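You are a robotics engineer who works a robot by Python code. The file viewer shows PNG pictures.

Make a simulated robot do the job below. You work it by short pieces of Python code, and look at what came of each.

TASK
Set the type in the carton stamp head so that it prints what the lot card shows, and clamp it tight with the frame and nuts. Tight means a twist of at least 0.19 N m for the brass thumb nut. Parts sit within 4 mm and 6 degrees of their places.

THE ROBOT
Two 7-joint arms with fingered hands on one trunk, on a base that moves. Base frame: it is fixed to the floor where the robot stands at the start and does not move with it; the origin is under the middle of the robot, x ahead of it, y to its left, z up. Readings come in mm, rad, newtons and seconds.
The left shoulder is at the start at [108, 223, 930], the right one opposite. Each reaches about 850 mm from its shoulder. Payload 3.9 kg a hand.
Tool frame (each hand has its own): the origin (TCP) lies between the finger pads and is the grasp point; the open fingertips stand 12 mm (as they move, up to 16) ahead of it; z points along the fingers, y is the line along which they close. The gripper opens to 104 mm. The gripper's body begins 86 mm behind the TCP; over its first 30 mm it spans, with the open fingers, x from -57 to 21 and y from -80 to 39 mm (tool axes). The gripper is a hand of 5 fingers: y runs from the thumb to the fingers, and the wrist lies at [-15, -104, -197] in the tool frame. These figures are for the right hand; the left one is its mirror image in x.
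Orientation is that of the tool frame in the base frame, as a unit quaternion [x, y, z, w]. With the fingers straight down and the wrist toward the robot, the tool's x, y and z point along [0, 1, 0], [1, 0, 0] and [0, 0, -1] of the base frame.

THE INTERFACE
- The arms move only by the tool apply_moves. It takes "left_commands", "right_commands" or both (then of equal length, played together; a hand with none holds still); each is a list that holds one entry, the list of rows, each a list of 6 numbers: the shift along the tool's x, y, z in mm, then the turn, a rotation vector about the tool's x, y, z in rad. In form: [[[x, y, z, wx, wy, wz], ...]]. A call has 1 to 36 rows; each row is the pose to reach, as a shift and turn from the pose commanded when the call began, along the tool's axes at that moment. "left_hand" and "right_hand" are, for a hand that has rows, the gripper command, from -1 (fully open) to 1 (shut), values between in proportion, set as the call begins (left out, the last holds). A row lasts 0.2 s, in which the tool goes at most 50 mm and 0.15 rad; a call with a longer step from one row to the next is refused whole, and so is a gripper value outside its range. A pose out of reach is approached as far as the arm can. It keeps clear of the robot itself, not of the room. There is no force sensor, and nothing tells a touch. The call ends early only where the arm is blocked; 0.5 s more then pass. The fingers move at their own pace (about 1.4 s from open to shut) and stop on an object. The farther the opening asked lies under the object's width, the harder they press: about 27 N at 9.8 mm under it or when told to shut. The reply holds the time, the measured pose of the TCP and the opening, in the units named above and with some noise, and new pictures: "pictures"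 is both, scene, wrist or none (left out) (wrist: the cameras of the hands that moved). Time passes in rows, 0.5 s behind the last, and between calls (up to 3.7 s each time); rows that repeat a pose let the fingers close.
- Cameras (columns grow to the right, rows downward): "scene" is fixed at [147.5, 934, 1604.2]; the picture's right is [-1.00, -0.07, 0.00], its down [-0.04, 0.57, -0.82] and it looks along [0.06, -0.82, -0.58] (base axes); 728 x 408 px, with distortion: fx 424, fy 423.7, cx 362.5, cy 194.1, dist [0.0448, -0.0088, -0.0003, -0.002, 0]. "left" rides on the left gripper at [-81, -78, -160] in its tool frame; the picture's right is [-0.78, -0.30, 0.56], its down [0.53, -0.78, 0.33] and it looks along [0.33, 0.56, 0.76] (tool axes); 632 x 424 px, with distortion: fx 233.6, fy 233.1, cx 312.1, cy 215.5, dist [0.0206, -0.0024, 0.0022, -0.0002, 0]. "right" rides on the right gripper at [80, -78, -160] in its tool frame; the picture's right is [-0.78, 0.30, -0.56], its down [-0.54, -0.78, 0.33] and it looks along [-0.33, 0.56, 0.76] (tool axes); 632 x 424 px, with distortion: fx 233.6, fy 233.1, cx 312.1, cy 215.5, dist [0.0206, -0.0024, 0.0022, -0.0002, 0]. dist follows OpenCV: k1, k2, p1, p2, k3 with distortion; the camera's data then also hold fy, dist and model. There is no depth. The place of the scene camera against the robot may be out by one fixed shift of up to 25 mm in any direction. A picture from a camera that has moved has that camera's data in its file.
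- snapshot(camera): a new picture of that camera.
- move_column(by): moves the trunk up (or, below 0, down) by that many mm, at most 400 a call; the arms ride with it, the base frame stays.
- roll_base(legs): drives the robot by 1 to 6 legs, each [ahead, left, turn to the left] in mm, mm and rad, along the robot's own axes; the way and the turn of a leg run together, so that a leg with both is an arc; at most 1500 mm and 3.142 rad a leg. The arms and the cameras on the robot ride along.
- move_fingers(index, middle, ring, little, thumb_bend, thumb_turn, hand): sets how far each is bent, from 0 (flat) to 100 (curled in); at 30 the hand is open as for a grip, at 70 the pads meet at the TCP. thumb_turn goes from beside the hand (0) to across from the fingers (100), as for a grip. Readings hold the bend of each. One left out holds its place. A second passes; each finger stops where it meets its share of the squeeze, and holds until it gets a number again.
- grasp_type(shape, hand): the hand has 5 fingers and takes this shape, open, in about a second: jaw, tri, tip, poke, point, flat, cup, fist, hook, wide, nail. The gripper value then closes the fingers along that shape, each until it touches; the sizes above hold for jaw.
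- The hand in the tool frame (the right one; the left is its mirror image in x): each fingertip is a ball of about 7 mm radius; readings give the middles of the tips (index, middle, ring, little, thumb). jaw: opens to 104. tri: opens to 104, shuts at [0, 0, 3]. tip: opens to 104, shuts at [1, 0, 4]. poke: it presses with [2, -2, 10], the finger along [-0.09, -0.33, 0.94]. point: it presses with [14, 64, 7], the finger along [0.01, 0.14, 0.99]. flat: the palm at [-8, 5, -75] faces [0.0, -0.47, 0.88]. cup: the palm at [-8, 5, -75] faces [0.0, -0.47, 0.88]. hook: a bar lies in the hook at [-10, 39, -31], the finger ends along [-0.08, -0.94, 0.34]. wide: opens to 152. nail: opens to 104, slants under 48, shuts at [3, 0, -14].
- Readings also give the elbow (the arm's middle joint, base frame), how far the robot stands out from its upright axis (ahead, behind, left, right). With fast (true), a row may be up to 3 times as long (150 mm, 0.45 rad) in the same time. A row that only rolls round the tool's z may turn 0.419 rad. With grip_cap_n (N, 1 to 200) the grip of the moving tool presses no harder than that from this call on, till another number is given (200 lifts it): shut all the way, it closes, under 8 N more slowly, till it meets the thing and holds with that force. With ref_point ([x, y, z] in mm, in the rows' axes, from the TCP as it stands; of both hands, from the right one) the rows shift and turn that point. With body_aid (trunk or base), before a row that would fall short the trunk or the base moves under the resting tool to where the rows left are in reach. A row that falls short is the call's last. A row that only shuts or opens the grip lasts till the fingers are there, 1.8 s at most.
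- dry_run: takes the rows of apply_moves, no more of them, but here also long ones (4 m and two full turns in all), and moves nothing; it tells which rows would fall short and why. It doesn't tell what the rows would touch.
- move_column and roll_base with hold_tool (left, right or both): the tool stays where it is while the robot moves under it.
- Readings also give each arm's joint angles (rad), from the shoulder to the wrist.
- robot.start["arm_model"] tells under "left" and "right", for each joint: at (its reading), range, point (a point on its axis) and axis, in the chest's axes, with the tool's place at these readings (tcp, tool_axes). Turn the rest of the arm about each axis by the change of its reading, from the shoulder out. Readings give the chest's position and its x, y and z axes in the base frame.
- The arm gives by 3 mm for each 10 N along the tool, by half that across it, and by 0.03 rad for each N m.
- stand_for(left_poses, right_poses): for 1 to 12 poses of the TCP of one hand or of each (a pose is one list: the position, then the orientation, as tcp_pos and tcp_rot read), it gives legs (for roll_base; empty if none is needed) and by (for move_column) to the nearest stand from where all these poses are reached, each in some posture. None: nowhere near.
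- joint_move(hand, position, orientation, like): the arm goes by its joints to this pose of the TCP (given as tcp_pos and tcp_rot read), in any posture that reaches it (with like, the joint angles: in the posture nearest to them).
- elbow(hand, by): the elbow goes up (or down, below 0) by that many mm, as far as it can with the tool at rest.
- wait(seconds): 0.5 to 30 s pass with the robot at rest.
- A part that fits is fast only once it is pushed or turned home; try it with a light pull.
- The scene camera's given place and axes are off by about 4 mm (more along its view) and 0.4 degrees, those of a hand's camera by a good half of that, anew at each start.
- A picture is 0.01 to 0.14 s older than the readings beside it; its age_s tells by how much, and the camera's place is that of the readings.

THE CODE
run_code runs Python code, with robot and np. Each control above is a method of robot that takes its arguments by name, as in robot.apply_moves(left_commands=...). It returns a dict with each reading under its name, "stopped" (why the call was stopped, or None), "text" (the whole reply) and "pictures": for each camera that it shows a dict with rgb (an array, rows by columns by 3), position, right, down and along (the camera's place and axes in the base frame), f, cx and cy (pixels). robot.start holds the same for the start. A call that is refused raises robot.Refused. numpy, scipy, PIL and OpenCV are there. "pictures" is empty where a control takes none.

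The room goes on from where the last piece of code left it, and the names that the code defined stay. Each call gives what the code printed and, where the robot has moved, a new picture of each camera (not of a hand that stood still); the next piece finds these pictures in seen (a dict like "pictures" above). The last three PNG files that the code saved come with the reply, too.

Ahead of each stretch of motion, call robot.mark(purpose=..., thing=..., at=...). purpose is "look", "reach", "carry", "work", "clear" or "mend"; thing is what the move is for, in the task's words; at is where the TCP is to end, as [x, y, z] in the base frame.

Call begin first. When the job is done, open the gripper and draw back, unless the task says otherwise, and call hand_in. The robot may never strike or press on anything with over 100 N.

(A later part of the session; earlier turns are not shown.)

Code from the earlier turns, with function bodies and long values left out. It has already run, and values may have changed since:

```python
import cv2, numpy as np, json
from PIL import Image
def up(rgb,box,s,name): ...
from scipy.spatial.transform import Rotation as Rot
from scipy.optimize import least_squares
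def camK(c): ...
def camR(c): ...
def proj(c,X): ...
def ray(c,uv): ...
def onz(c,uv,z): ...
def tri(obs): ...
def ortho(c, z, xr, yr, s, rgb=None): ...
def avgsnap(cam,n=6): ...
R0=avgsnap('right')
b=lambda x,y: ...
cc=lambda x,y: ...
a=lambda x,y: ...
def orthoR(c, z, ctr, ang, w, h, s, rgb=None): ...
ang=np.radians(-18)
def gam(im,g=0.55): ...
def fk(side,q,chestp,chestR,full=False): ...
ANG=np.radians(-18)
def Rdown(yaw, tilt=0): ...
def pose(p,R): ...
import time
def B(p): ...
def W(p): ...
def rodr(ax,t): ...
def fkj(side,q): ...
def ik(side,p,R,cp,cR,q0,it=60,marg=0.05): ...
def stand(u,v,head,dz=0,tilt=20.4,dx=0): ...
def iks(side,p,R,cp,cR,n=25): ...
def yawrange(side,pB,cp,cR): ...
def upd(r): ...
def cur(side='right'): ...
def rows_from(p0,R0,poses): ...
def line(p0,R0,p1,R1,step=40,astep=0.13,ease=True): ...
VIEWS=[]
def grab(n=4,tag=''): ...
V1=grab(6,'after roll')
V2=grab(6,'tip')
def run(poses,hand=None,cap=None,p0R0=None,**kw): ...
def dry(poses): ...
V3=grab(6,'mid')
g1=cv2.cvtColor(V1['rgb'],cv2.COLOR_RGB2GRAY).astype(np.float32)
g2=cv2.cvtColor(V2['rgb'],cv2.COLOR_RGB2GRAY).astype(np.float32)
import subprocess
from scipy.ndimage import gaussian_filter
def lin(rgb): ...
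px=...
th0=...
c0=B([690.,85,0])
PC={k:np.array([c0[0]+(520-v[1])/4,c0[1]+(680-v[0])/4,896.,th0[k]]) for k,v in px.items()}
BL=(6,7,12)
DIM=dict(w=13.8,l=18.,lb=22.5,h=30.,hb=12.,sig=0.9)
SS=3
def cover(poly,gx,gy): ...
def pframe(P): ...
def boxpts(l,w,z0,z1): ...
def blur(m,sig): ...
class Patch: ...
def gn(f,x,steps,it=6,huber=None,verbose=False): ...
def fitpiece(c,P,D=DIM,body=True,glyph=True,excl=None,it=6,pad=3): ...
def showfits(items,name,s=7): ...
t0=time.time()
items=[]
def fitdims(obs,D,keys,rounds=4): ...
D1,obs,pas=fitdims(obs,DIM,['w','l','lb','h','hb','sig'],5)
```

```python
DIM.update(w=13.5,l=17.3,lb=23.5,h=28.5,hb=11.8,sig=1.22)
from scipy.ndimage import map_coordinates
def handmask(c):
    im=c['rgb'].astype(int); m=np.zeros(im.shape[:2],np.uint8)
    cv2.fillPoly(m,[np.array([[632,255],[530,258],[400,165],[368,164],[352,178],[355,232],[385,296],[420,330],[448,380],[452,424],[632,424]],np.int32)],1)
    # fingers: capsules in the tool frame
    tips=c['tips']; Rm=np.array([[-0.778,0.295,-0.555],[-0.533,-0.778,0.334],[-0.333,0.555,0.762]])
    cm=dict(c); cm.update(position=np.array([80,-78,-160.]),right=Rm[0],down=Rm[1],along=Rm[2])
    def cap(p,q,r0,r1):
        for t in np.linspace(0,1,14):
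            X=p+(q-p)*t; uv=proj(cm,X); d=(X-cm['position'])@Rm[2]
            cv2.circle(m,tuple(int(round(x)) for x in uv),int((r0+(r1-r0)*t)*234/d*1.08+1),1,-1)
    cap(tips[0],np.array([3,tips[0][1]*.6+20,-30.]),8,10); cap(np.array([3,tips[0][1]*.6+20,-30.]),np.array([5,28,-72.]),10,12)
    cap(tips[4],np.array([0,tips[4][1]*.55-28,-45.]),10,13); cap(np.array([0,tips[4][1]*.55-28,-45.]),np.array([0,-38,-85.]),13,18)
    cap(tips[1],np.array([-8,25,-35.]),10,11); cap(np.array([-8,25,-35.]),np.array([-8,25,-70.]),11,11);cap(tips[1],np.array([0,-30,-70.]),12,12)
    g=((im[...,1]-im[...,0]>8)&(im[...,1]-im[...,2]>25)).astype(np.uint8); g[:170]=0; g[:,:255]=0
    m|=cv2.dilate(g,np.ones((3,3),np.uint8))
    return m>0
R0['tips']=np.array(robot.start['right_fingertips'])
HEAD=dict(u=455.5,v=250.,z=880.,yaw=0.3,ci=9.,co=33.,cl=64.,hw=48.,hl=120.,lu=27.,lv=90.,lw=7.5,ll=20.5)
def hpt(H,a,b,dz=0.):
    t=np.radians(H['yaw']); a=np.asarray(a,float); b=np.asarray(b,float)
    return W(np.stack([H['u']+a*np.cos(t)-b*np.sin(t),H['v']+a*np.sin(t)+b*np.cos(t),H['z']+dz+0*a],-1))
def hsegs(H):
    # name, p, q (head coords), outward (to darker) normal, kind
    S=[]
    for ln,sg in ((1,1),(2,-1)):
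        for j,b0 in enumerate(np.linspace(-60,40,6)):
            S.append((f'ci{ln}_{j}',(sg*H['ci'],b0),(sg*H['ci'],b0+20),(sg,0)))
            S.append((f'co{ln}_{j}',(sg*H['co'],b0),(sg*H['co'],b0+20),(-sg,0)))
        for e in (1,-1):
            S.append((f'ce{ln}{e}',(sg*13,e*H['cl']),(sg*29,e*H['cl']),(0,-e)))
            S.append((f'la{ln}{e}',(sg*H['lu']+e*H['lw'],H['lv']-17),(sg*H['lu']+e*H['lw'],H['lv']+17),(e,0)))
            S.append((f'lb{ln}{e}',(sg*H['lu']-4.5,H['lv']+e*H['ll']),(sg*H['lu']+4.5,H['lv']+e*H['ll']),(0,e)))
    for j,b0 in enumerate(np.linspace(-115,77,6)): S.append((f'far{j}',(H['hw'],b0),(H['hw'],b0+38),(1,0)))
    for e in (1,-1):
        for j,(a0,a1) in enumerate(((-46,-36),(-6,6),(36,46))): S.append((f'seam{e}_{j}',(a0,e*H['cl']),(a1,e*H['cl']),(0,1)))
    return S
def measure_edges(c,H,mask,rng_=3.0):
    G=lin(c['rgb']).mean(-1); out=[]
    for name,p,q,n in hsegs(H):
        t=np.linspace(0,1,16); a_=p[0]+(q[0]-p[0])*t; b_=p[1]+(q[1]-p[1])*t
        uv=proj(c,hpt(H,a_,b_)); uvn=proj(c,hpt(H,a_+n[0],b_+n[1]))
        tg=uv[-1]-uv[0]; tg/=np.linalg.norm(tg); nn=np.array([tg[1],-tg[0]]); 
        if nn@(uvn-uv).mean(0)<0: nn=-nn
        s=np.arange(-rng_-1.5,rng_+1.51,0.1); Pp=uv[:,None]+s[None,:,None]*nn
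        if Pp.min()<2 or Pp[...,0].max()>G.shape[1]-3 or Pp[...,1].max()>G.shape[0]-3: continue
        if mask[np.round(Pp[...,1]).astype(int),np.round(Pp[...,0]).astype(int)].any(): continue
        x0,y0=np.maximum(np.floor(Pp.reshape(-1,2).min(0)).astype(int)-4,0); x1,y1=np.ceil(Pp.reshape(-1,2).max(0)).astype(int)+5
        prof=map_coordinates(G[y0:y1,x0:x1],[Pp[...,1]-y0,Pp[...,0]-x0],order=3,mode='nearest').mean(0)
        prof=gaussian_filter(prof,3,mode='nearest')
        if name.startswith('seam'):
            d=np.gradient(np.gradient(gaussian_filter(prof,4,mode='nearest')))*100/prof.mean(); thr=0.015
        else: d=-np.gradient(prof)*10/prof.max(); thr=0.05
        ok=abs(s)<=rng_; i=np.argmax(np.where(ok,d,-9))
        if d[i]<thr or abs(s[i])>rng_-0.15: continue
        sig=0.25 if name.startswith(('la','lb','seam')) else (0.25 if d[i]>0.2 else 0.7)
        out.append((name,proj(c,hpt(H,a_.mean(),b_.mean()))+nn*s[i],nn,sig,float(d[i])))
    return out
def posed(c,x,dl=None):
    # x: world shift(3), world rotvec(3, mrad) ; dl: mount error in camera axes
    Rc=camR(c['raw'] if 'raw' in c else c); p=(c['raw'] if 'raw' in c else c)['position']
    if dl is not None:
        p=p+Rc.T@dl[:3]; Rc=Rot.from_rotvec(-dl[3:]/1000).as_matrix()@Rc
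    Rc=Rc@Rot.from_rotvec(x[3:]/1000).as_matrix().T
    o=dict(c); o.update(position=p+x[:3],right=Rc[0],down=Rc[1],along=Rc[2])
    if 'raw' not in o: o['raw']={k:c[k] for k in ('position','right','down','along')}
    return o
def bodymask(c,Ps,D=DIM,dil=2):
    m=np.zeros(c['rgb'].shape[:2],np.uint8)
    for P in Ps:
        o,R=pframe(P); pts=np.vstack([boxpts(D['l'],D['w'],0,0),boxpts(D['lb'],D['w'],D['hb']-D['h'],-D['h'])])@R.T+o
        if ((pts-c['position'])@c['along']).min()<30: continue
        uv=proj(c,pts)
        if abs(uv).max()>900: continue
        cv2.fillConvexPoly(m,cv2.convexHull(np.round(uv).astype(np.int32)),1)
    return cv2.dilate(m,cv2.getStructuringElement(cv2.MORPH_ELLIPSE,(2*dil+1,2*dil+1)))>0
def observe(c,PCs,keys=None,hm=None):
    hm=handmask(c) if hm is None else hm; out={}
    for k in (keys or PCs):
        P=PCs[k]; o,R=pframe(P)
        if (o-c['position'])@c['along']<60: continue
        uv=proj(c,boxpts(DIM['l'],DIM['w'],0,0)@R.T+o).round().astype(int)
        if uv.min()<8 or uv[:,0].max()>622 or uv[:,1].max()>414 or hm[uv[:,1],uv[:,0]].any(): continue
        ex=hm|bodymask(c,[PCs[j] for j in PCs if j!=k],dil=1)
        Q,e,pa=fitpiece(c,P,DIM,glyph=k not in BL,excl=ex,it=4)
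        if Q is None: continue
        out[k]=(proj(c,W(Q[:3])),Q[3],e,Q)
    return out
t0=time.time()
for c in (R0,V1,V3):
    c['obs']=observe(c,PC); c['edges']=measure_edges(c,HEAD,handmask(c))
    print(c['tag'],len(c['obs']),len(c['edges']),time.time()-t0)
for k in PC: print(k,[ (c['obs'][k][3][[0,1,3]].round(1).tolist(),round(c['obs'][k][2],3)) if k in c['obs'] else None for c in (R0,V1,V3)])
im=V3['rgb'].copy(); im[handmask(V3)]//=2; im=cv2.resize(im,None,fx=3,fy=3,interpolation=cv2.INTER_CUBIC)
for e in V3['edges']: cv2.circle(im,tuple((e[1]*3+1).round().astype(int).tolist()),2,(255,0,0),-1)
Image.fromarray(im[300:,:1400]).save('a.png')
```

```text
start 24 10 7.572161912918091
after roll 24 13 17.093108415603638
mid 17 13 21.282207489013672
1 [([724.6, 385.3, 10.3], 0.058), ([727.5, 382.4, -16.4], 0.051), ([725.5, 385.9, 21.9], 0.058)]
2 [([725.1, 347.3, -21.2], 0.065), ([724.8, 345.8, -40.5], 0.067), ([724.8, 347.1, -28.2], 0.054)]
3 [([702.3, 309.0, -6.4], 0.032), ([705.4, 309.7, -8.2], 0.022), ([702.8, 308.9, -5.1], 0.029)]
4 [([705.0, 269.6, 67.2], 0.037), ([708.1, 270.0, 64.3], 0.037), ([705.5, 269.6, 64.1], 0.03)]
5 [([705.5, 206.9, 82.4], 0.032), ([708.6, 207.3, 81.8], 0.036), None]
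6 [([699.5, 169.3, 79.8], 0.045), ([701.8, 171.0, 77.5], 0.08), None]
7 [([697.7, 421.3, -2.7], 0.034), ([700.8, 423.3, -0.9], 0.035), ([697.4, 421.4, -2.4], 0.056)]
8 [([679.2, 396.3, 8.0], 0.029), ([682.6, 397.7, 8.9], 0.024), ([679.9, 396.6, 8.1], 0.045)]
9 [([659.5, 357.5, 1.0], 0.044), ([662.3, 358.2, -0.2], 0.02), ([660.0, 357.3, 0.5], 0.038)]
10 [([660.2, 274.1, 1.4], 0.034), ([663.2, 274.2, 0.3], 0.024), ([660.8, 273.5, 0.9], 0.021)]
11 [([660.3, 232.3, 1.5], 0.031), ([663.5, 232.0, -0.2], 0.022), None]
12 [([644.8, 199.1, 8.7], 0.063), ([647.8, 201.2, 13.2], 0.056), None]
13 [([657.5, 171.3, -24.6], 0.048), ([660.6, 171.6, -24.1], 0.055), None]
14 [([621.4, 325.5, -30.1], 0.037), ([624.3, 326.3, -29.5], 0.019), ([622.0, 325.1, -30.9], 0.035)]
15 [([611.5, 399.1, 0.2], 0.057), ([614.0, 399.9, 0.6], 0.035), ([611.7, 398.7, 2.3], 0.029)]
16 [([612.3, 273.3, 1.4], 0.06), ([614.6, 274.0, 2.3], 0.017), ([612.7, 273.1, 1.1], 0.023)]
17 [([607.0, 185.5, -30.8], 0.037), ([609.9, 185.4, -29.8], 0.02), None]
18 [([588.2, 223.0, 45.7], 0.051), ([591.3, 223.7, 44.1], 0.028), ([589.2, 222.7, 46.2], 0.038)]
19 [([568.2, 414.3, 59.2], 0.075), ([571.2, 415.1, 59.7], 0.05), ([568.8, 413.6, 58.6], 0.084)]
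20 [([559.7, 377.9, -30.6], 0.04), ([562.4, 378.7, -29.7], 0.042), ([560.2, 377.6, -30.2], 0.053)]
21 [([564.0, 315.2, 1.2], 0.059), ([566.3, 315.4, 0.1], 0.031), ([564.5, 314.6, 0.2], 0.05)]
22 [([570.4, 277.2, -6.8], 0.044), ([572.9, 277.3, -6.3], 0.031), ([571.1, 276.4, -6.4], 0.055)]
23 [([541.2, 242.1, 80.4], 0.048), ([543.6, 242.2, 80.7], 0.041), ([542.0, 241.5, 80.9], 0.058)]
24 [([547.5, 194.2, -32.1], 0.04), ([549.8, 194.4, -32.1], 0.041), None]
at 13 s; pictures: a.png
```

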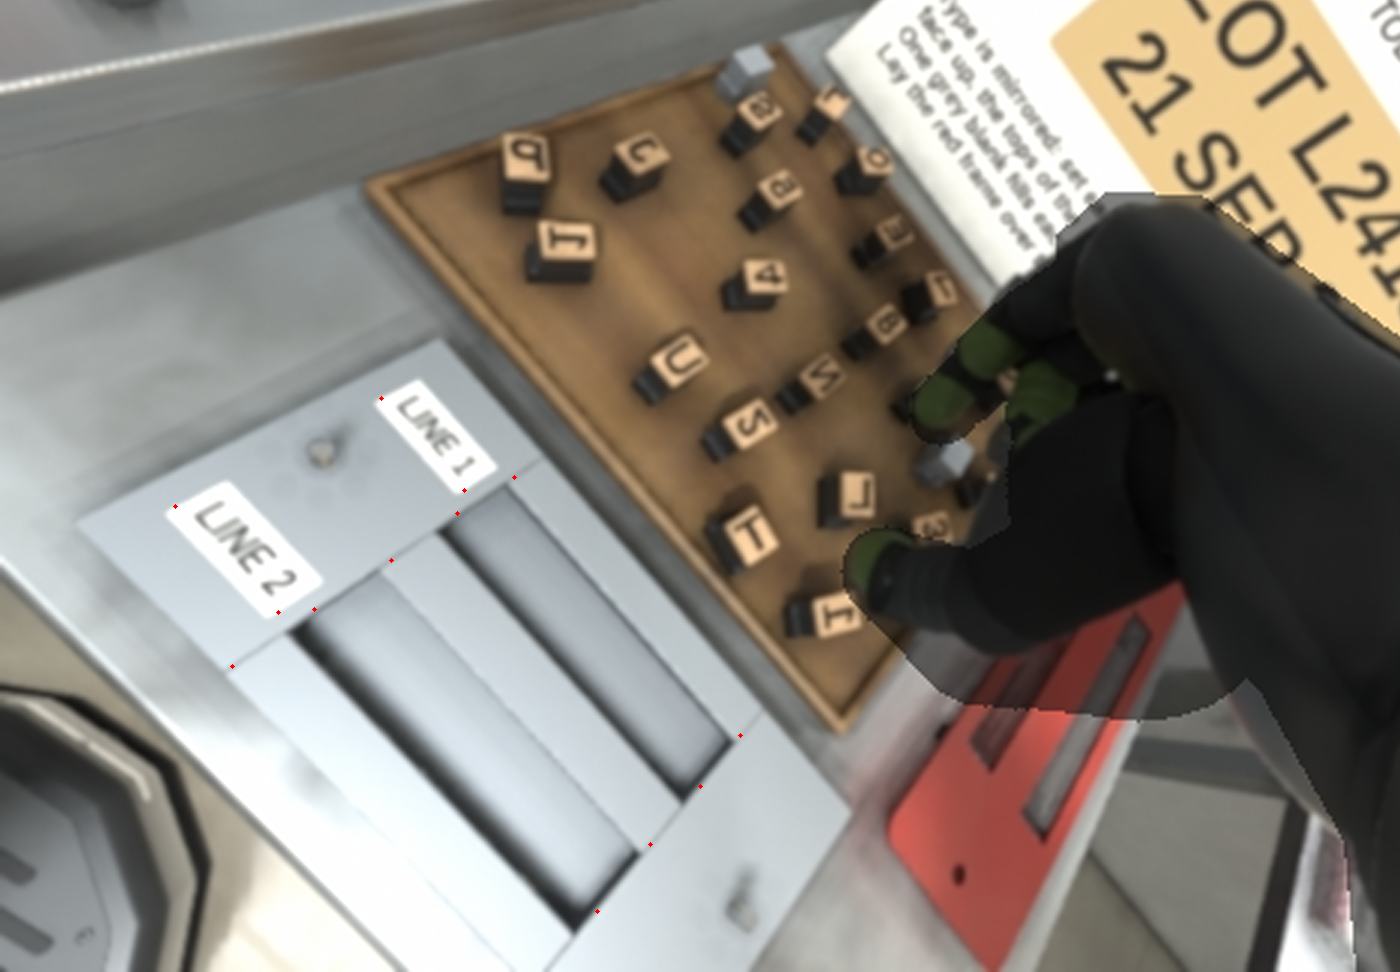

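```python
RM=np.array([[-0.778,0.295,-0.555],[-0.533,-0.778,0.334],[-0.333,0.555,0.762]])
def handmask(c):
    im=c['rgb'].astype(int); m=np.zeros(im.shape[:2],np.uint8)
    cv2.fillPoly(m,[np.array([[632,255],[530,258],[400,165],[368,164],[352,178],[338,232],[335,262],[345,312],[392,298],[420,340],[448,380],[452,424],[632,424]],np.int32)],1)
    tips=c['tips']
    cm=dict(c); cm.update(position=np.array([80,-78,-160.]),right=RM[0],down=RM[1],along=RM[2])
    def cap(p,q,r0,r1):
        for t in np.linspace(0,1,14):
            X=p+(q-p)*t; uv=proj(cm,X); d=(X-cm['position'])@RM[2]
            cv2.circle(m,tuple(int(round(x)) for x in uv),int((r0+(r1-r0)*t)*234/d*1.08+1),1,-1)
    cap(tips[0],np.array([3,tips[0][1]*.6+20,-30.]),8,10); cap(np.array([3,tips[0][1]*.6+20,-30.]),np.array([5,28,-72.]),10,12)
    cap(tips[4],np.array([0,tips[4][1]*.55-21,-45.]),10,13); cap(np.array([0,tips[4][1]*.55-21,-45.]),np.array([0,-25,-85.]),13,16)
    cap(tips[1],np.array([-8,25,-35.]),10,11); cap(np.array([-8,25,-35.]),np.array([-8,25,-70.]),11,11);cap(tips[1],np.array([0,-20,-70.]),12,12)
    g=((im[...,1]-im[...,0]>8)&(im[...,1]-im[...,2]>25)).astype(np.uint8); g[:170]=0; g[:,:255]=0
    m|=cv2.dilate(g,np.ones((3,3),np.uint8))
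    return m>0
HEAD.update(u=460.6,v=249.6,yaw=0.5)
for c in (R0,V1,V3): c['edges']=measure_edges(c,HEAD,handmask(c),3.5); print(len(c['edges']))
HK=['u','v','z','yaw','ci','co','cl','hw','lu','lv','lw','ll']
def edge_res(c,H,edges):
    if not edges: return np.zeros(0)
    S={s[0]:s for s in hsegs(H)}
    ab=np.array([(np.array(S[e[0]][1])+np.array(S[e[0]][2]))/2 for e in edges])
    uv=proj(c,hpt(H,ab[:,0],ab[:,1]))
    return ((uv-np.array([e[1] for e in edges]))*np.array([e[2] for e in edges])).sum(1)/np.array([e[3] for e in edges])
DL=np.zeros(6); ZF=896.
def BA(views,verbose=True):
    global DL,ZF
    ks=sorted(set(k for c in views for k in c['obs'])); nv=len(views)
    def unpack(x):
        dl=x[:6]; zf=x[6]; H={**HEAD,**dict(zip(HK,x[7:19]))}; xs=x[19:19+6*nv].reshape(nv,6); pp=x[19+6*nv:].reshape(-1,2)
        return dl,zf,H,xs,pp
    ix={k:i for i,k in enumerate(ks)}
    def f(x):
        dl,zf,H,xs,pp=unpack(x); out=[dl/np.array([2,2,2,4,4,4.]),(xs/np.array([1,1,1,2.5,2.5,2.5])).ravel()]
        P3=W(np.c_[pp,np.full(len(pp),zf)])
        for c,xc in zip(views,xs):
            cc_=posed(c,xc,dl); kk=list(c['obs'])
            if kk:
                sg=np.array([0.6 if (k in (1,2,19) or k in BL) else 0.2 for k in kk])[:,None]
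                out.append(((proj(cc_,P3[[ix[k] for k in kk]])-np.array([c['obs'][k][0] for k in kk]))/sg).ravel())
            out.append(edge_res(cc_,H,c['edges'])/1.5)
        return np.concatenate(out)
    x0=np.r_[DL,ZF,[HEAD[k] for k in HK],np.concatenate([c.get('x',np.zeros(6)) for c in views]),np.concatenate([PC[k][:2] for k in ks])]
    s=least_squares(f,x0,loss='soft_l1',f_scale=1.5,max_nfev=15,diff_step=None,x_scale=1.0)
    dl,zf,H,xs,pp=unpack(s.x); DL=dl.copy(); ZF=float(zf); HEAD.update({k:float(v) for k,v in H.items()})
    for k in ks: PC[k][:2]=pp[ix[k]]
    for k in PC: PC[k][2]=ZF
    for c,xc in zip(views,xs):
        c['x']=xc.copy(); c.update(posed(c,xc,dl))
    sd=np.sqrt(np.diag(np.linalg.inv(s.jac.T@s.jac)))
    if verbose:
        print('rms',np.sqrt(np.mean(s.fun**2)),'DL',DL,'+-',sd[:6],'ZF',ZF,sd[6]); print({k:round(v,2) for k,v in HEAD.items()}); print(xs)
    return s
for k in PC:
    q=[c['obs'][k][3] for c in (R0,V3) if k in c['obs']]; PC[k][3]=q[-1][3]
s=BA([R0,V1,V3])
for c in (R0,V1,V3): c['edges']=measure_edges(c,HEAD,handmask(c),2.5)
s=BA([R0,V1,V3])
for c in (R0,V1,V3): print([(e[0],round(float(r*e[3]),2),round(e[4],2)) for e,r in zip(c['edges'],edge_res(c,HEAD,c['edges']))])
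```

```text
40
47
47
rms 0.7212293931403261 DL [ 0.362  0.11   0.211 -0.451  0.913  1.269] +- [1.963 1.928 1.974 2.804 2.468 2.94 ] ZF 896.3541864533262 2.8189372843601177
{'u': 460.83, 'v': 249.96, 'z': 881.29, 'yaw': 0.31, 'ci': 8.29, 'co': 33.56, 'cl': 63.97, 'hw': 47.73, 'hl': 120.0, 'lu': 26.97, 'lv': 89.89, 'lw': 7.42, 'll': 20.6}
[[ 0.191 -0.287  0.018 -0.115 -1.184  0.557]
 [-0.448 -0.02  -0.438 -0.074  1.742  0.133]
 [ 0.243  0.309  0.418  0.486 -0.6   -1.348]]
rms 0.40409833482695084 DL [ 0.382  0.084  0.237 -0.396  0.89   1.277] +- [1.965 1.928 1.976 2.803 2.467 2.937] ZF 896.3419251342639 2.819494249790601
{'u': 460.89, 'v': 249.97, 'z': 881.18, 'yaw': 0.31, 'ci': 8.28, 'co': 33.58, 'cl': 64.0, 'hw': 47.72, 'hl': 120.0, 'lu': 26.99, 'lv': 90.01, 'lw': 7.41, 'll': 20.53}
[[ 0.18  -0.279 -0.005 -0.146 -1.234  0.54 ]
 [-0.458 -0.06  -0.402  0.029  1.752  0.223]
 [ 0.263  0.343  0.407  0.429 -0.601 -1.423]]
[('ci1_0', -0.12, 0.33), ('co1_0', -0.0, 0.31), ('ci1_1', -0.02, 0.33), ('co1_1', 0.1, 0.31), ('ci1_2', -0.02, 0.32), ('co1_2', -0.11, 0.3), ('ci1_3', -0.01, 0.32), ('co1_3', -0.11, 0.29), ('ci1_4', -0.01, 0.33), ('co1_4', -0.11, 0.3), ('ci1_5', -0.01, 0.36), ('co1_5', -0.21, 0.31), ('ce11', 0.04, 0.25), ('la11', 0.0, 0.38), ('lb11', -0.33, 0.37), ('ce1-1', 0.14, 0.2), ('la1-1', 0.08, 0.37), ('lb1-1', 0.22, 0.36), ('ci2_0', 0.09, 0.25), ('co2_0', -0.02, 0.37), ('ci2_1', 0.09, 0.24), ('co2_1', -0.02, 0.36), ('ci2_2', 0.09, 0.24), ('co2_2', 0.08, 0.36), ('ci2_3', -0.01, 0.24), ('co2_3', 0.09, 0.35), ('ci2_4', -0.11, 0.23), ('ci2_5', -0.21, 0.27), ('ce2-1', 0.34, 0.18), ('far0', -0.12, 0.34), ('far1', -0.02, 0.33), ('far2', -0.02, 0.33), ('far3', -0.02, 0.32), ('far4', -0.02, 0.31), ('far5', -0.01, 0.26), ('seam1_1', 0.26, 0.03), ('seam1_2', 0.06, 0.06), ('seam-1_0',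 0.14, 0.09), ('seam-1_1', 0.04, 0.07), ('seam-1_2', -0.26, 0.06)]
[('ci1_0', 0.09, 0.33), ('co1_0', -0.0, 0.32), ('ci1_1', 0.09, 0.31), ('co1_1', -0.0, 0.31), ('ci1_2', 0.09, 0.33), ('co1_2', -0.01, 0.31), ('ci1_3', -0.01, 0.34), ('co1_3', -0.01, 0.32), ('ci1_4', 0.09, 0.33), ('co1_4', -0.11, 0.31), ('ci1_5', -0.0, 0.34), ('co1_5', -0.11, 0.32), ('ce11', 0.19, 0.15), ('la11', -0.29, 0.28), ('lb11', 0.02, 0.28), ('ce1-1', -0.0, 0.4), ('la1-1', -0.02, 0.27), ('lb1-1', -0.02, 0.26), ('ci2_0', 0.19, 0.24), ('co2_0', 0.09, 0.38), ('ci2_1', 0.19, 0.23), ('co2_1', 0.19, 0.38), ('ci2_2', 0.19, 0.22), ('co2_2', 0.09, 0.39), ('ci2_3', 0.09, 0.22), ('co2_3', 0.1, 0.38), ('ci2_4', 0.08, 0.22), ('co2_4', 0.1, 0.38), ('ci2_5', -0.02, 0.22), ('co2_5', 0.1, 0.39), ('ce21', 0.18, 0.15), ('la21', -0.2, 0.23), ('lb21', 0.02, 0.23), ('ce2-1', 0.1, 0.4), ('la2-1', -0.02, 0.2), ('lb2-1', -0.14, 0.19), ('far1', 0.08, 0.34), ('far2', 0.08, 0.36), ('far3', -0.01, 0.37), ('far4', -0.01, 0.38), ('far5', -0.01, 0.37), ('seam1_0', 0.12, 0.14), ('seam1_1', 0.01, 0.12), ('seam1_2', 0.01, 0.1), ('seam-1_0', -0.1, 0.16), ('seam-1_1', -0.1, 0.11), ('seam-1_2', -0.1, 0.07)]
[('ci1_0', -0.11, 0.39), ('co1_0', -0.11, 0.36), ('ci1_1', -0.12, 0.39), ('co1_1', -0.11, 0.36), ('ci1_2', -0.12, 0.39), ('co1_2', -0.11, 0.35), ('ci1_3', -0.12, 0.39), ('co1_3', -0.11, 0.36), ('ci1_4', -0.12, 0.38), ('co1_4', -0.21, 0.36), ('ci1_5', -0.12, 0.39), ('co1_5', -0.21, 0.36), ('ce11', 0.42, 0.29), ('la11', -0.1, 0.34), ('lb11', 0.09, 0.33), ('ce1-1', 0.07, 0.39), ('la1-1', 0.28, 0.32), ('lb1-1', 0.16, 0.31), ('ci2_0', 0.38, 0.19), ('co2_0', -0.01, 0.38), ('ci2_1', 0.38, 0.17), ('co2_1', 0.09, 0.38), ('ci2_2', 0.38, 0.16), ('co2_2', 0.09, 0.39), ('ci2_3', 0.18, 0.15), ('co2_3', 0.09, 0.38), ('ci2_4', 0.18, 0.16), ('co2_4',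 0.09, 0.38), ('ci2_5', 0.08, 0.17), ('co2_5', 0.09, 0.38), ('ce21', 0.32, 0.3), ('la21', -0.12, 0.26), ('lb21', 0.09, 0.26), ('ce2-1', 0.26, 0.4), ('la2-1', 0.2, 0.22), ('lb2-1', -0.17, 0.19), ('far0', 0.08, 0.29), ('far1', 0.08, 0.34), ('far2', -0.02, 0.37), ('far3', -0.02, 0.38), ('far4', -0.02, 0.37), ('far5', -0.02, 0.36), ('seam1_0', 0.28, 0.21), ('seam1_1', 0.08, 0.2), ('seam1_2', -0.02, 0.17), ('seam-1_1', -0.13, 0.19), ('seam-1_2', -0.23, 0.14)]
at 13 s; pictures: none, as the robot has not moved
```

```python
def tool_of(c):
    # true tool pose from a localised camera
    Rc=Rot.from_rotvec(DL[3:]/1000).as_matrix()@camR(c); p=c['position']-Rc.T@DL[:3]
    R=Rc.T@MOUNT_R; return p-R@MOUNT_P,R
U_,_,Vt_=np.linalg.svd(np.mean([camR(c.get('raw',c))@c['R'] for c in VIEWS],0)); MOUNT_R=U_@Vt_; MOUNT_P=np.array([80.,-78,-160])
print(MOUNT_R)
P=PC[18]; Rg=Rdown(P[3]); tgt=W([P[0],P[1],925])+Rg@np.array([0,1.5,0])
p,R=cur(); ps=line(p,R,tgt,Rg,step=30); print(dry(ps))
run(ps,hand=0.56)
V4=grab(6,'hover L'); V4.update(posed(V4,np.zeros(6),DL))
V4['obs']=observe(V4,PC); V4['edges']=measure_edges(V4,HEAD,handmask(V4),3.5)
print(len(V4['obs']),len(V4['edges']))
s=BA([R0,V1,V3,V4])
def crop(c,name,box=(230,170,400,340),s=7,marks=(),g=0.7):
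    x0,y0,x1,y1=box
    im=cv2.resize(gam(np.ascontiguousarray(c['rgb'][y0:y1,x0:x1]),g),None,fx=s,fy=s,interpolation=cv2.INTER_CUBIC)
    for m in marks:
        uv=(np.atleast_2d(m)-[x0,y0]+.5)*s-.5
        if len(uv)==1: cv2.drawMarker(im,tuple(uv[0].round().astype(int).tolist()),(255,0,0),cv2.MARKER_CROSS,10,1)
        else: cv2.polylines(im,[uv.round().astype(np.int32)],True,(255,0,0),1)
    if name: Image.fromarray(im).save(name)
    return im
def ball(c,X,r=7):
    d=X-c['position']; d/=np.linalg.norm(d); e1=np.cross(d,[0,0,1.]); e1/=np.linalg.norm(e1); e2=np.cross(d,e1); t=np.linspace(0,2*np.pi,30)[:,None]
    return proj(c,X+r*(np.cos(t)*e1+np.sin(t)*e2))
def tipmarks(c):
    p,R=tool_of(c); return [ball(c,p+R@c['tips'][i]) for i in (0,4)]
def facemark(c,P):
    o,R=pframe(P); return proj(c,boxpts(DIM['l'],DIM['w'],0,0)[:4]@R.T+o)
crop(V4,'a.png',marks=tipmarks(V4)+[facemark(V4,PC[18])])
Image.fromarray(orthoR(V4,ZF,(690,85),ang,340,260,4)).save('b.png')
```

```text
[[-0.777  0.295 -0.556]
 [-0.533 -0.777  0.333]
 [-0.334  0.556  0.762]]
every row is in reach
t 15.5 B [589.4 223.7 925.8] err [-1.5 -0.   0.8] rot err deg [ 0.33  0.4  -0.44] gap 21.7 tips [-0.1, 17.5, 4.3] [0.0, -19.2, 2.8] q [2.122, 0.941, -1.216, 1.74, 1.681, -1.415, 0.183] stopped None
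15 37
rms 0.43802447752325857 DL [-0.054 -0.063 -0.021 -0.022  1.816  1.161] +- [1.72  1.639 1.819 2.574 2.297 2.849] ZF 895.5218742418997 2.461841129384124
{'u': 460.88, 'v': 250.42, 'z': 880.41, 'yaw': 0.35, 'ci': 8.3, 'co': 33.66, 'cl': 64.1, 'hw': 47.8, 'hl': 120.0, 'lu': 27.08, 'lv': 90.25, 'lw': 7.32, 'll': 20.51}
[[ 0.222 -0.461 -0.016  0.019 -0.706  0.768]
 [-0.439  0.108 -0.495  0.654  2.117  0.693]
 [ 0.496  0.448  0.119  0.85  -0.042 -0.974]
 [-0.274 -0.096  0.378 -0.476 -2.533 -1.128]]
at 15 s; pictures: scene, right, a.png, b.png
```

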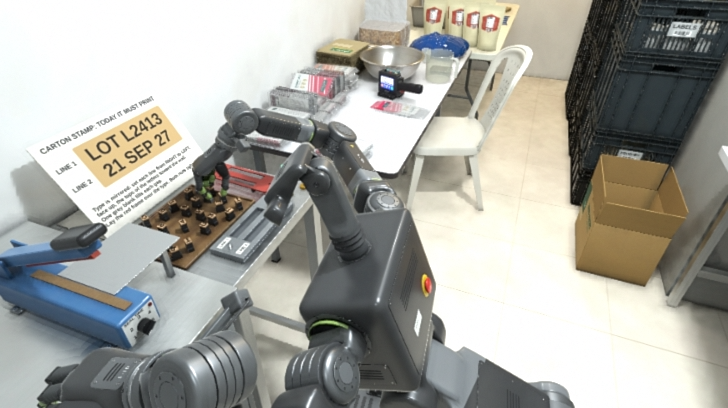

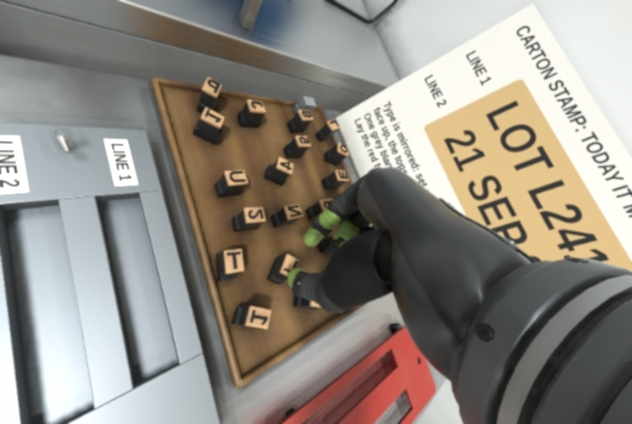

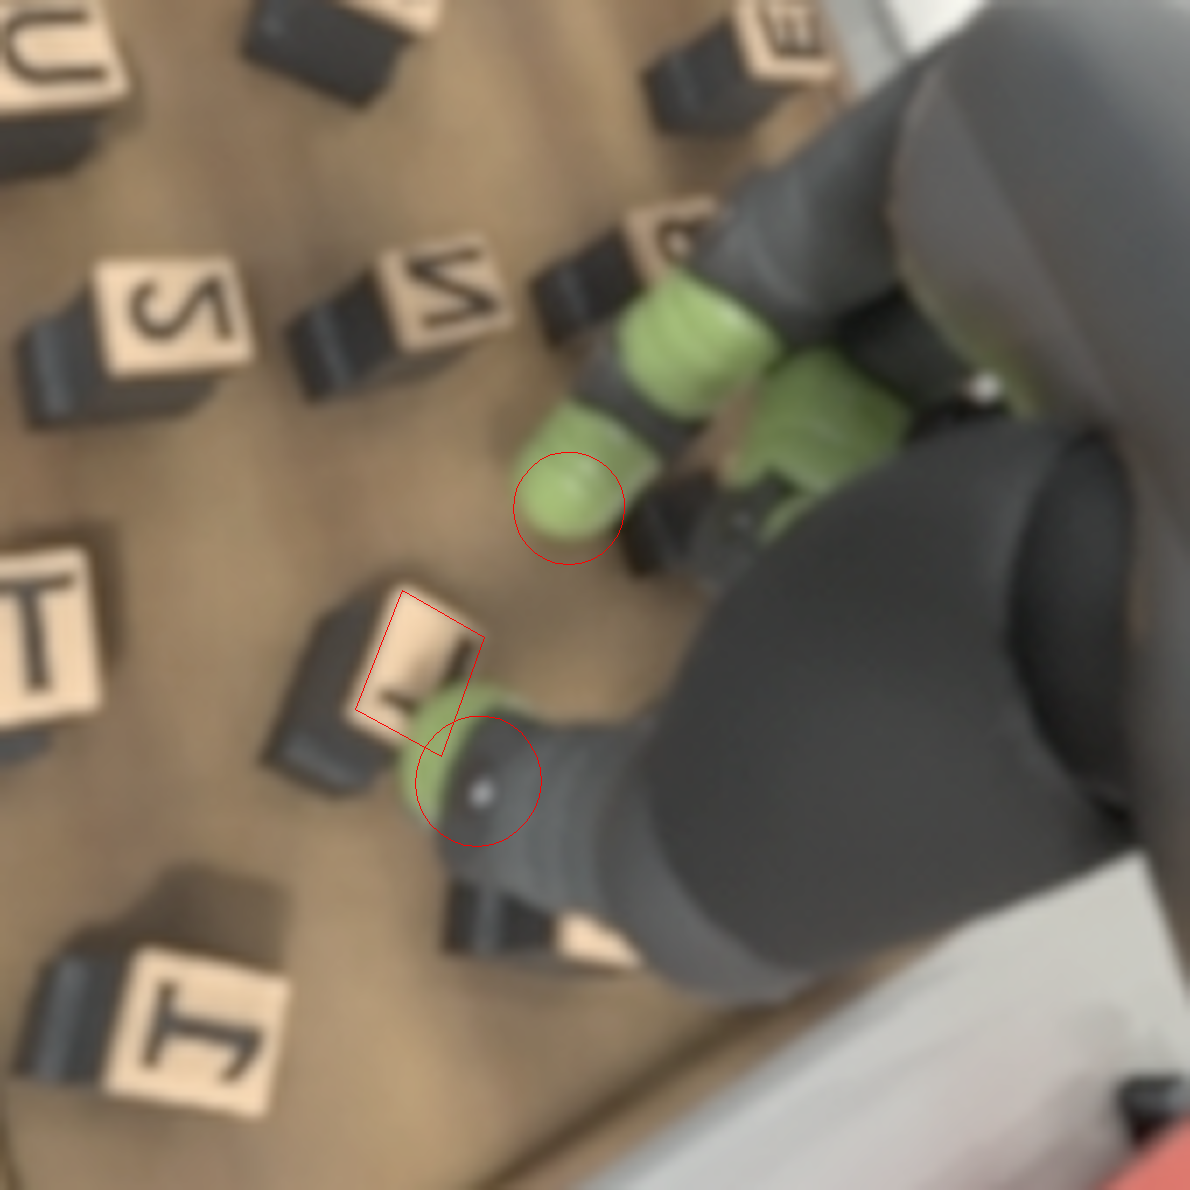

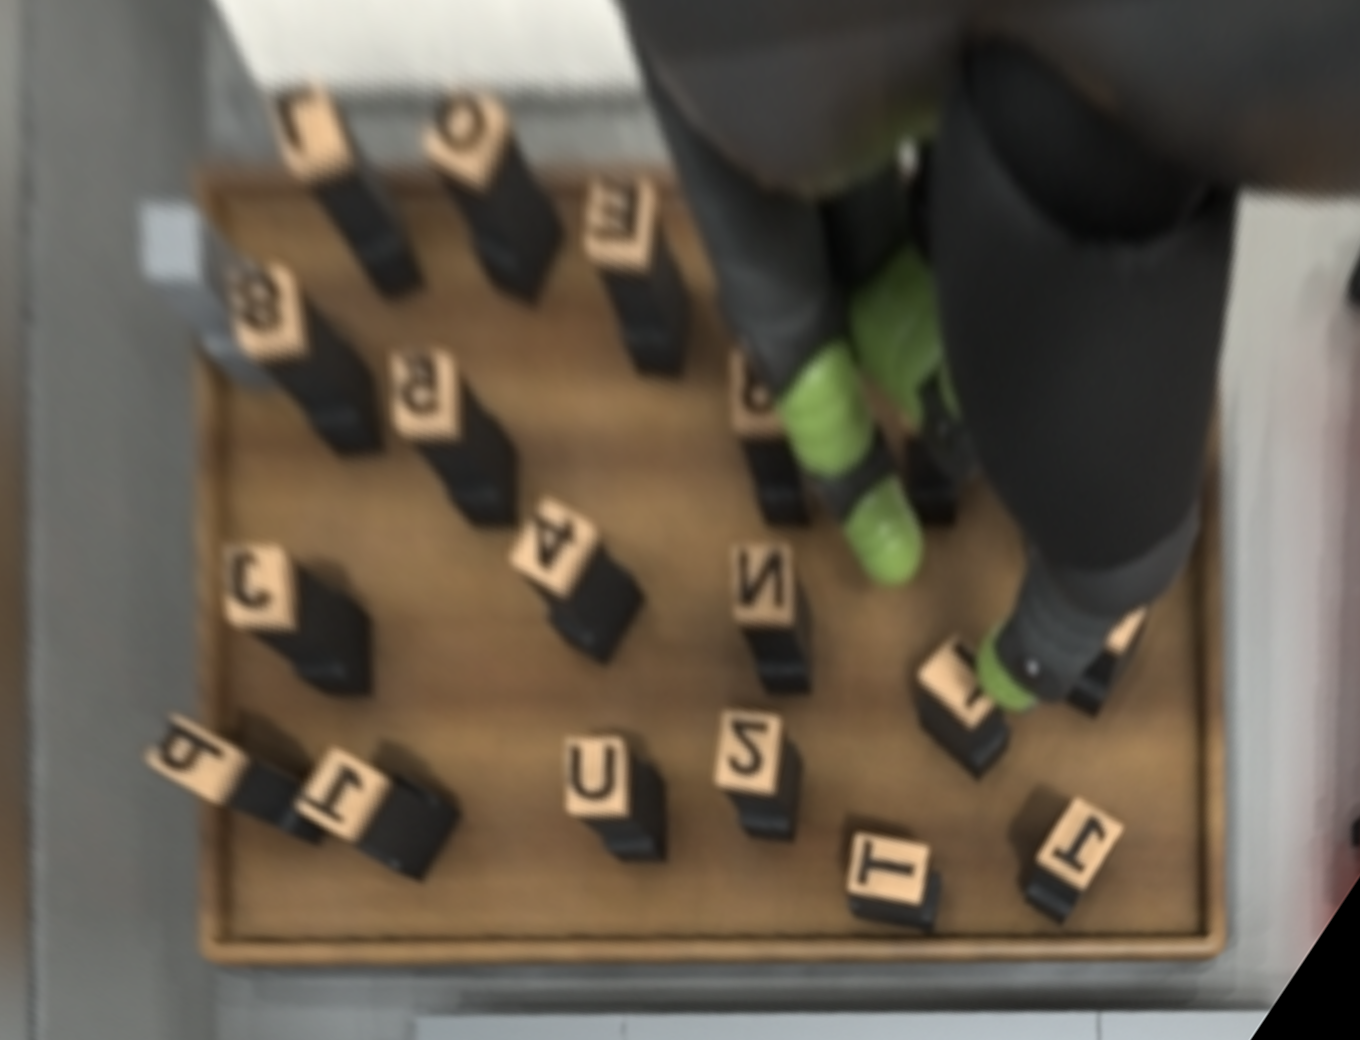

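```python
def mountcam(c,dl):
    cm=dict(c); cm.pop('raw',None); cm.update(position=MOUNT_P.copy(),right=MOUNT_R[0],down=MOUNT_R[1],along=MOUNT_R[2])
    return posed(cm,np.zeros(6),dl)
def fitball(c,uv0,r0,a0,a1):
    I=lin(c['rgb']); G=(I[...,1]-0.5*I[...,0]-0.5*I[...,2])
    uv=np.array(uv0,float); r=r0
    for it in range(3):
        pts=[]
        for t in np.radians(np.linspace(a0,a1,25)):
            s=np.arange(r-3,r+3,.1); d=np.array([np.cos(t),np.sin(t)]); Pp=uv+s[:,None]*d
            pr=gaussian_filter(map_coordinates(G,[Pp[:,1],Pp[:,0]],order=1),5,mode='nearest'); pts.append(Pp[np.argmin(np.gradient(pr))])
        pts=np.array(pts); s=least_squares(lambda x:np.hypot(*(pts-x[:2]).T)-x[2],np.r_[uv,r],loss='soft_l1',f_scale=.3); uv=s.x[:2]; r=s.x[2]
    return uv,r,pts
ims=[]
for c in (V2,V3,V4):
    cm=mountcam(c,np.zeros(6)); mk=[]
    for i,r0,aa in ((0,7,(30,210)),(4,10,(150,280))):
        u0=proj(cm,c['tips'][i]); uv,r,pts=fitball(c,u0+[0,-2.8],r0,*aa); print(c['tag'],i,c['tips'][i],u0,uv,uv-u0,r); mk.append(pts); mk.append(u0[None])
    u=proj(cm,c['tips'][0]).astype(int); u2=proj(cm,c['tips'][4]).astype(int)
    ims.append(np.vstack([crop(c,None,(u[0]-20,u[1]-20,u[0]+20,u[1]+20),10,mk),crop(c,None,(u2[0]-20,u2[1]-20,u2[0]+20,u2[1]+20),10,mk)]))
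Image.fromarray(np.hstack(ims)).save('a.png')
```

```text
tip 0 [-0.1 58.7  2. ] [325.104 205.69 ] [324.933 203.048] [-0.171 -2.642] 8.54147242153255
tip 4 [  0.2 -58.2   2.5] [279.391 334.069] [283.558 333.462] [ 4.167 -0.607] 16.667201772637014
mid 0 [ 0.  22.   4.2] [312.615 237.661] [312.194 234.354] [-0.421 -3.307] 7.478538126828016
mid 4 [  0.1 -27.    3. ] [294.544 290.429] [294.614 287.612] [ 0.071 -2.817] 11.211400461107278
hover L 0 [-0.1 17.5  4.3] [311.132 242.006] [311.067 238.542] [-0.064 -3.464] 7.074010431146068
hover L 4 [  0.  -19.2   2.8] [298.142 280.894] [298.916 279.071] [ 0.774 -1.823] 11.532187376456152
at 15 s; pictures: a.png
```

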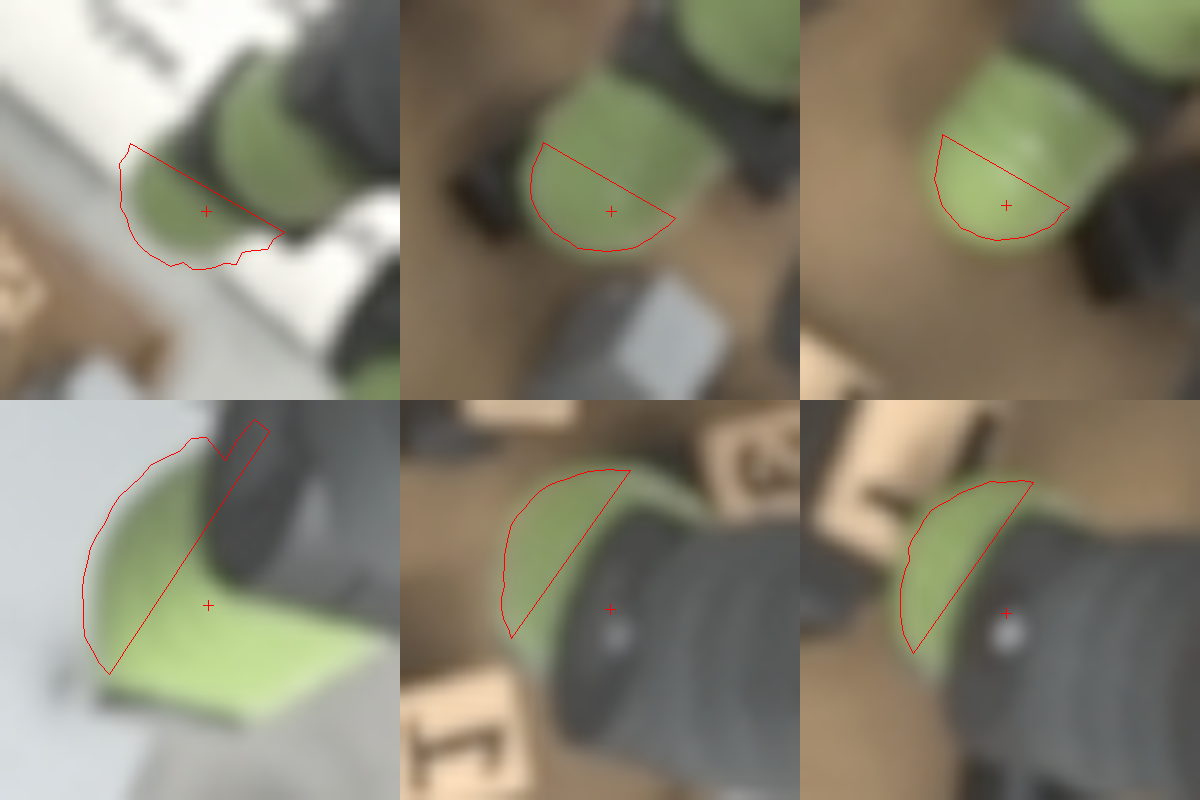

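```python
def basis(s,P,D,glyph=True):
    o,R=pframe(P); c=s.c; pr=lambda X:proj(c,X@R.T+o)
    face=cover(pr(boxpts(D['l'],D['w'],0,0)[:4]),s.gx,s.gy)
    neck=cover(pr(boxpts(D['l'],D['w'],0,D['hb']-D['h'])),s.gx,s.gy)
    base=cover(pr(boxpts(D['lb'],D['w'],D['hb']-D['h'],-D['h'])),s.gx,s.gy)
    top=cover(pr(boxpts(D['lb'],D['w'],D['hb']-D['h'],0)[:4]),s.gx,s.gy)
    allb=np.maximum(neck,base); bg=1-allb
    xx=(s.gx-s.gx.mean())/20; yy=(s.gy-s.gy.mean())/20
    L=[face,np.clip(allb-face,0,1),np.clip(top-neck,0,1),bg,bg*xx,bg*yy,bg*xx*yy,bg*xx*xx,bg*yy*yy]
    foot=cover(pr(boxpts(D['lb'],D['w'],-D['h'],0)[:4]),s.gx,s.gy)
    L.append(bg*cv2.GaussianBlur(foot,(0,0),2.5*SS))
    if glyph:
        q=np.array([[1,1],[1,-1],[-1,-1],[-1,1.]])*8
        Hm=cv2.getPerspectiveTransform(pr(np.c_[q,np.full(4,D['g'])]).astype(np.float32),q.astype(np.float32))
        den=Hm[2,0]*s.gx+Hm[2,1]*s.gy+Hm[2,2]; A=(Hm[0,0]*s.gx+Hm[0,1]*s.gy+Hm[0,2])/den; Bq=(Hm[1,0]*s.gx+Hm[1,1]*s.gy+Hm[1,2])/den
        tb=[np.clip(1-abs(Bq-b_)/1.8,0,1) for b_ in np.linspace(-3.6,3.6,5)]
        for a_ in np.linspace(-5,5,6):
            ta=np.clip(1-abs(A-a_)/2.,0,1)
            for t_ in tb: L.append(ta*t_)
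    return np.stack([blur(x.astype(np.float32),D['sig']) for x in L],-1)
Patch.basis=basis; DIM['g']=1.0
obs=[(V4,PC[k],True) for k in (21,22,23,15,14,16,24)]+[(V3,PC[k],True) for k in (21,22,23,18)]
D1,obs,pas=fitdims(obs,DIM,['w','l','lb','h','hb','sig','g'],3)
showfits([(pa,o[1],D1,True) for pa,o in zip(pas,obs)][:7],'a.png',4)
for o,k in zip(obs,(21,22,23,15,14,16,24,21,22,23,18)): print(k,o[1]-PC[k])
```

```text
{'w': 13.79, 'l': 17.74, 'lb': 23.87, 'h': 30.26, 'hb': 13.11, 'sig': 1.25, 'g': 1.43} 0.0584
{'w': 13.81, 'l': 17.8, 'lb': 23.91, 'h': 30.03, 'hb': 12.82, 'sig': 1.26, 'g': 1.49} 0.0576
{'w': 13.81, 'l': 17.81, 'lb': 23.92, 'h': 30.06, 'hb': 12.82, 'sig': 1.26, 'g': 1.5} 0.0577
21 [ 0.043 -0.206  0.     0.75 ]
22 [-0.089  0.132  0.     0.215]
23 [ 0.015 -0.034  0.    -0.541]
15 [ 0.089  0.116  0.    -0.336]
14 [ 0.021 -0.151  0.     1.292]
16 [ 0.016 -0.19   0.    -0.337]
24 [-0.039  0.008  0.    -1.396]
21 [ 0.135 -0.139  0.    -0.653]
22 [ 0.14  -0.154  0.    -0.18 ]
23 [ 0.082 -0.163  0.    -0.762]
18 [ 0.148 -0.16   0.    -0.078]
at 15 s; pictures: a.png
```

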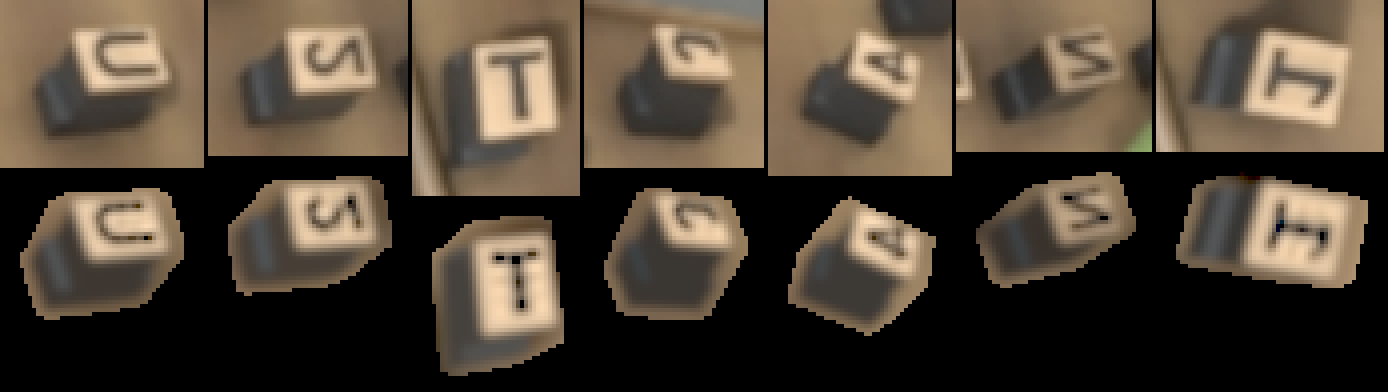

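```python
DIM.update(D1)
TIPOBS=[(np.array([0,22.,4.2]),np.array([312.2,234.5])),(np.array([-.1,17.5,4.3]),np.array([311.07,238.8])),(np.array([.1,-27.,3.]),np.array([294.6,287.6])),(np.array([0,-19.2,2.8]),np.array([298.7,278.8]))]
def BA(views,verbose=True):
    global DL,ZF
    ks=sorted(set(k for c in views for k in c['obs'])); nv=len(views)
    def unpack(x):
        dl=x[:6]; zf=x[6]; H={**HEAD,**dict(zip(HK,x[7:19]))}; xs=x[19:19+6*nv].reshape(nv,6); pp=x[19+6*nv:].reshape(-1,2)
        return dl,zf,H,xs,pp
    ix={k:i for i,k in enumerate(ks)}
    base={k:views[0][k] for k in ('f','fy','cx','cy','dist')}
    def f(x):
        dl,zf,H,xs,pp=unpack(x); out=[dl/np.array([2,2,2,4,4,4.]),(xs/np.array([1,1,1,2.5,2.5,2.5])).ravel()]
        cm=mountcam(base,dl); out.append(np.concatenate([proj(cm,X)-u for X,u in TIPOBS])/1.0)
        P3=W(np.c_[pp,np.full(len(pp),zf)])
        for c,xc in zip(views,xs):
            cc_=posed(c,xc,dl); kk=list(c['obs'])
            if kk:
                sg=np.array([0.6 if (k in (1,2,19) or k in BL) else 0.2 for k in kk])[:,None]
                out.append(((proj(cc_,P3[[ix[k] for k in kk]])-np.array([c['obs'][k][0] for k in kk]))/sg).ravel())
            out.append(edge_res(cc_,H,c['edges'])/1.5)
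        return np.concatenate(out)
    x0=np.r_[DL,ZF,[HEAD[k] for k in HK],np.concatenate([c.get('x',np.zeros(6)) for c in views]),np.concatenate([PC[k][:2] for k in ks])]
    s=least_squares(f,x0,loss='soft_l1',f_scale=1.5,max_nfev=10)
    dl,zf,H,xs,pp=unpack(s.x); DL=dl.copy(); ZF=float(zf); HEAD.update({k:float(v) for k,v in H.items()})
    for k in ks: PC[k][:2]=pp[ix[k]]
    for k in PC: PC[k][2]=ZF
    for c,xc in zip(views,xs):
        c['x']=xc.copy(); c.update(posed(c,xc,dl))
    sd=np.sqrt(np.diag(np.linalg.inv(s.jac.T@s.jac)))
    if verbose:
        print('rms',np.sqrt(np.mean(s.fun**2)),'DL',DL,'+-',sd[:6],'ZF',ZF,sd[6]); print({k:round(v,2) for k,v in HEAD.items()}); print(xs)
    return s
BAV=[R0,V1,V3,V4]
for c in BAV: c['obs']=observe(c,PC); c['edges']=measure_edges(c,HEAD,handmask(c),2.5)
s=BA(BAV)
for k in PC:
    ys=[c['obs'][k][1] for c in BAV if k in c['obs']]; PC[k][3]=np.median(ys); print(k,PC[k].round(1),np.round(ys,1))
def show_tool(c):
    p,R=tool_of(c); ax=B(R.T); print('tool',B(p).round(2),'yaw',round(np.degrees(np.arctan2(ax[1,1],ax[1,0])),2),'z axis',ax[2].round(4),'read',B(c['tcp']).round(1))
show_tool(V4)
```

```text
rms 0.39985879591881107 DL [-0.447  2.016  0.33  -1.108  2.401  1.62 ] +- [0.574 0.765 1.672 2.548 2.239 2.84 ] ZF 894.0718122572035 2.0672100216152796
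{'u': 459.93, 'v': 248.82, 'z': 878.84, 'yaw': 0.29, 'ci': 8.31, 'co': 33.7, 'cl': 64.18, 'hw': 47.87, 'hl': 120.0, 'lu': 27.13, 'lv': 90.37, 'lw': 7.34, 'll': 20.55}
[[ 0.118 -0.637  0.1    0.105 -0.79   0.583]
 [-0.048 -0.095 -0.554  0.435  1.714  0.91 ]
 [ 0.647  0.398  0.055  1.153 -0.172 -0.901]
 [-0.741  0.302  0.376 -0.569 -2.61  -0.927]]
1 [727.1 384.6 894.1  16.1] [10.9 14.9 23.  17.3]
2 [726.9 345.9 894.1 -22. ] [-21.1 -19.8 -27.2 -23. ]
3 [704.2 307.5 894.1  -6.8] [-6.6 -9.1 -5.4 -6.9]
4 [706.8 267.8 894.1  65.2] [67.8 63.2 65.2]
5 [707.  205.1 894.1  82.3] [82.9 81.7]
6 [700.6 167.6 894.1  77.4] [80.2 74.5]
7 [699.2 420.2 894.1  -1.6] [-2.7 -0.7 -2.3 -0.9]
8 [681.6 395.9 894.1   7.9] [7.4 8.9 7.8 8.1]
9 [661.  356.3 894.1  -0.4] [ 1.2 -0.7 -0.4 -0.3]
10 [661.5 272.2 894.1   0.7] [0.7 0.  0.7]
11 [661.6 230.2 894.1   0.9] [0.8 1. ]
12 [646.3 197.9 894.1  11.5] [ 8.5 14.5]
13 [659.  169.2 894.1 -25.4] [-24.9 -25.9]
14 [622.7 324.  894.1 -29.4] [-29.1 -29.  -30.2 -29.6]
15 [612.8 397.9 894.1   1.5] [1.1 0.3 2.4 2. ]
16 [613.3 271.7 894.1   2.2] [3.3 2.8 1.6 1.1]
17 [608.1 183.4 894.1 -29.9] [-30.5 -29.3]
18 [589.4 221.3 894.1  46.2] [46.5 44.8 46.2]
19 [569.5 413.  894.1  59.4] [59.4 59.5 60.  58.7]
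20 [560.8 376.7 894.1 -30.9] [-32.  -29.8 -31.1 -30.7]
21 [565.  313.5 894.1   0.4] [ 1.7 -0.3 -0.4  1. ]
22 [571.3 275.4 894.1  -6.3] [-6.  -6.3 -6.6 -6.2]
23 [542.  240.4 894.1  80.1] [80.  78.7 80.2 80.4]
24 [548.1 192.3 894.1 -32.5] [-32.5 -31.9 -33.5]
tool [589.8  223.71 925.28] yaw 45.78 z axis [-0.001  0.005 -1.   ] read [589.4 223.7 925.8]
at 15 s; pictures: none, as the robot has not moved
```

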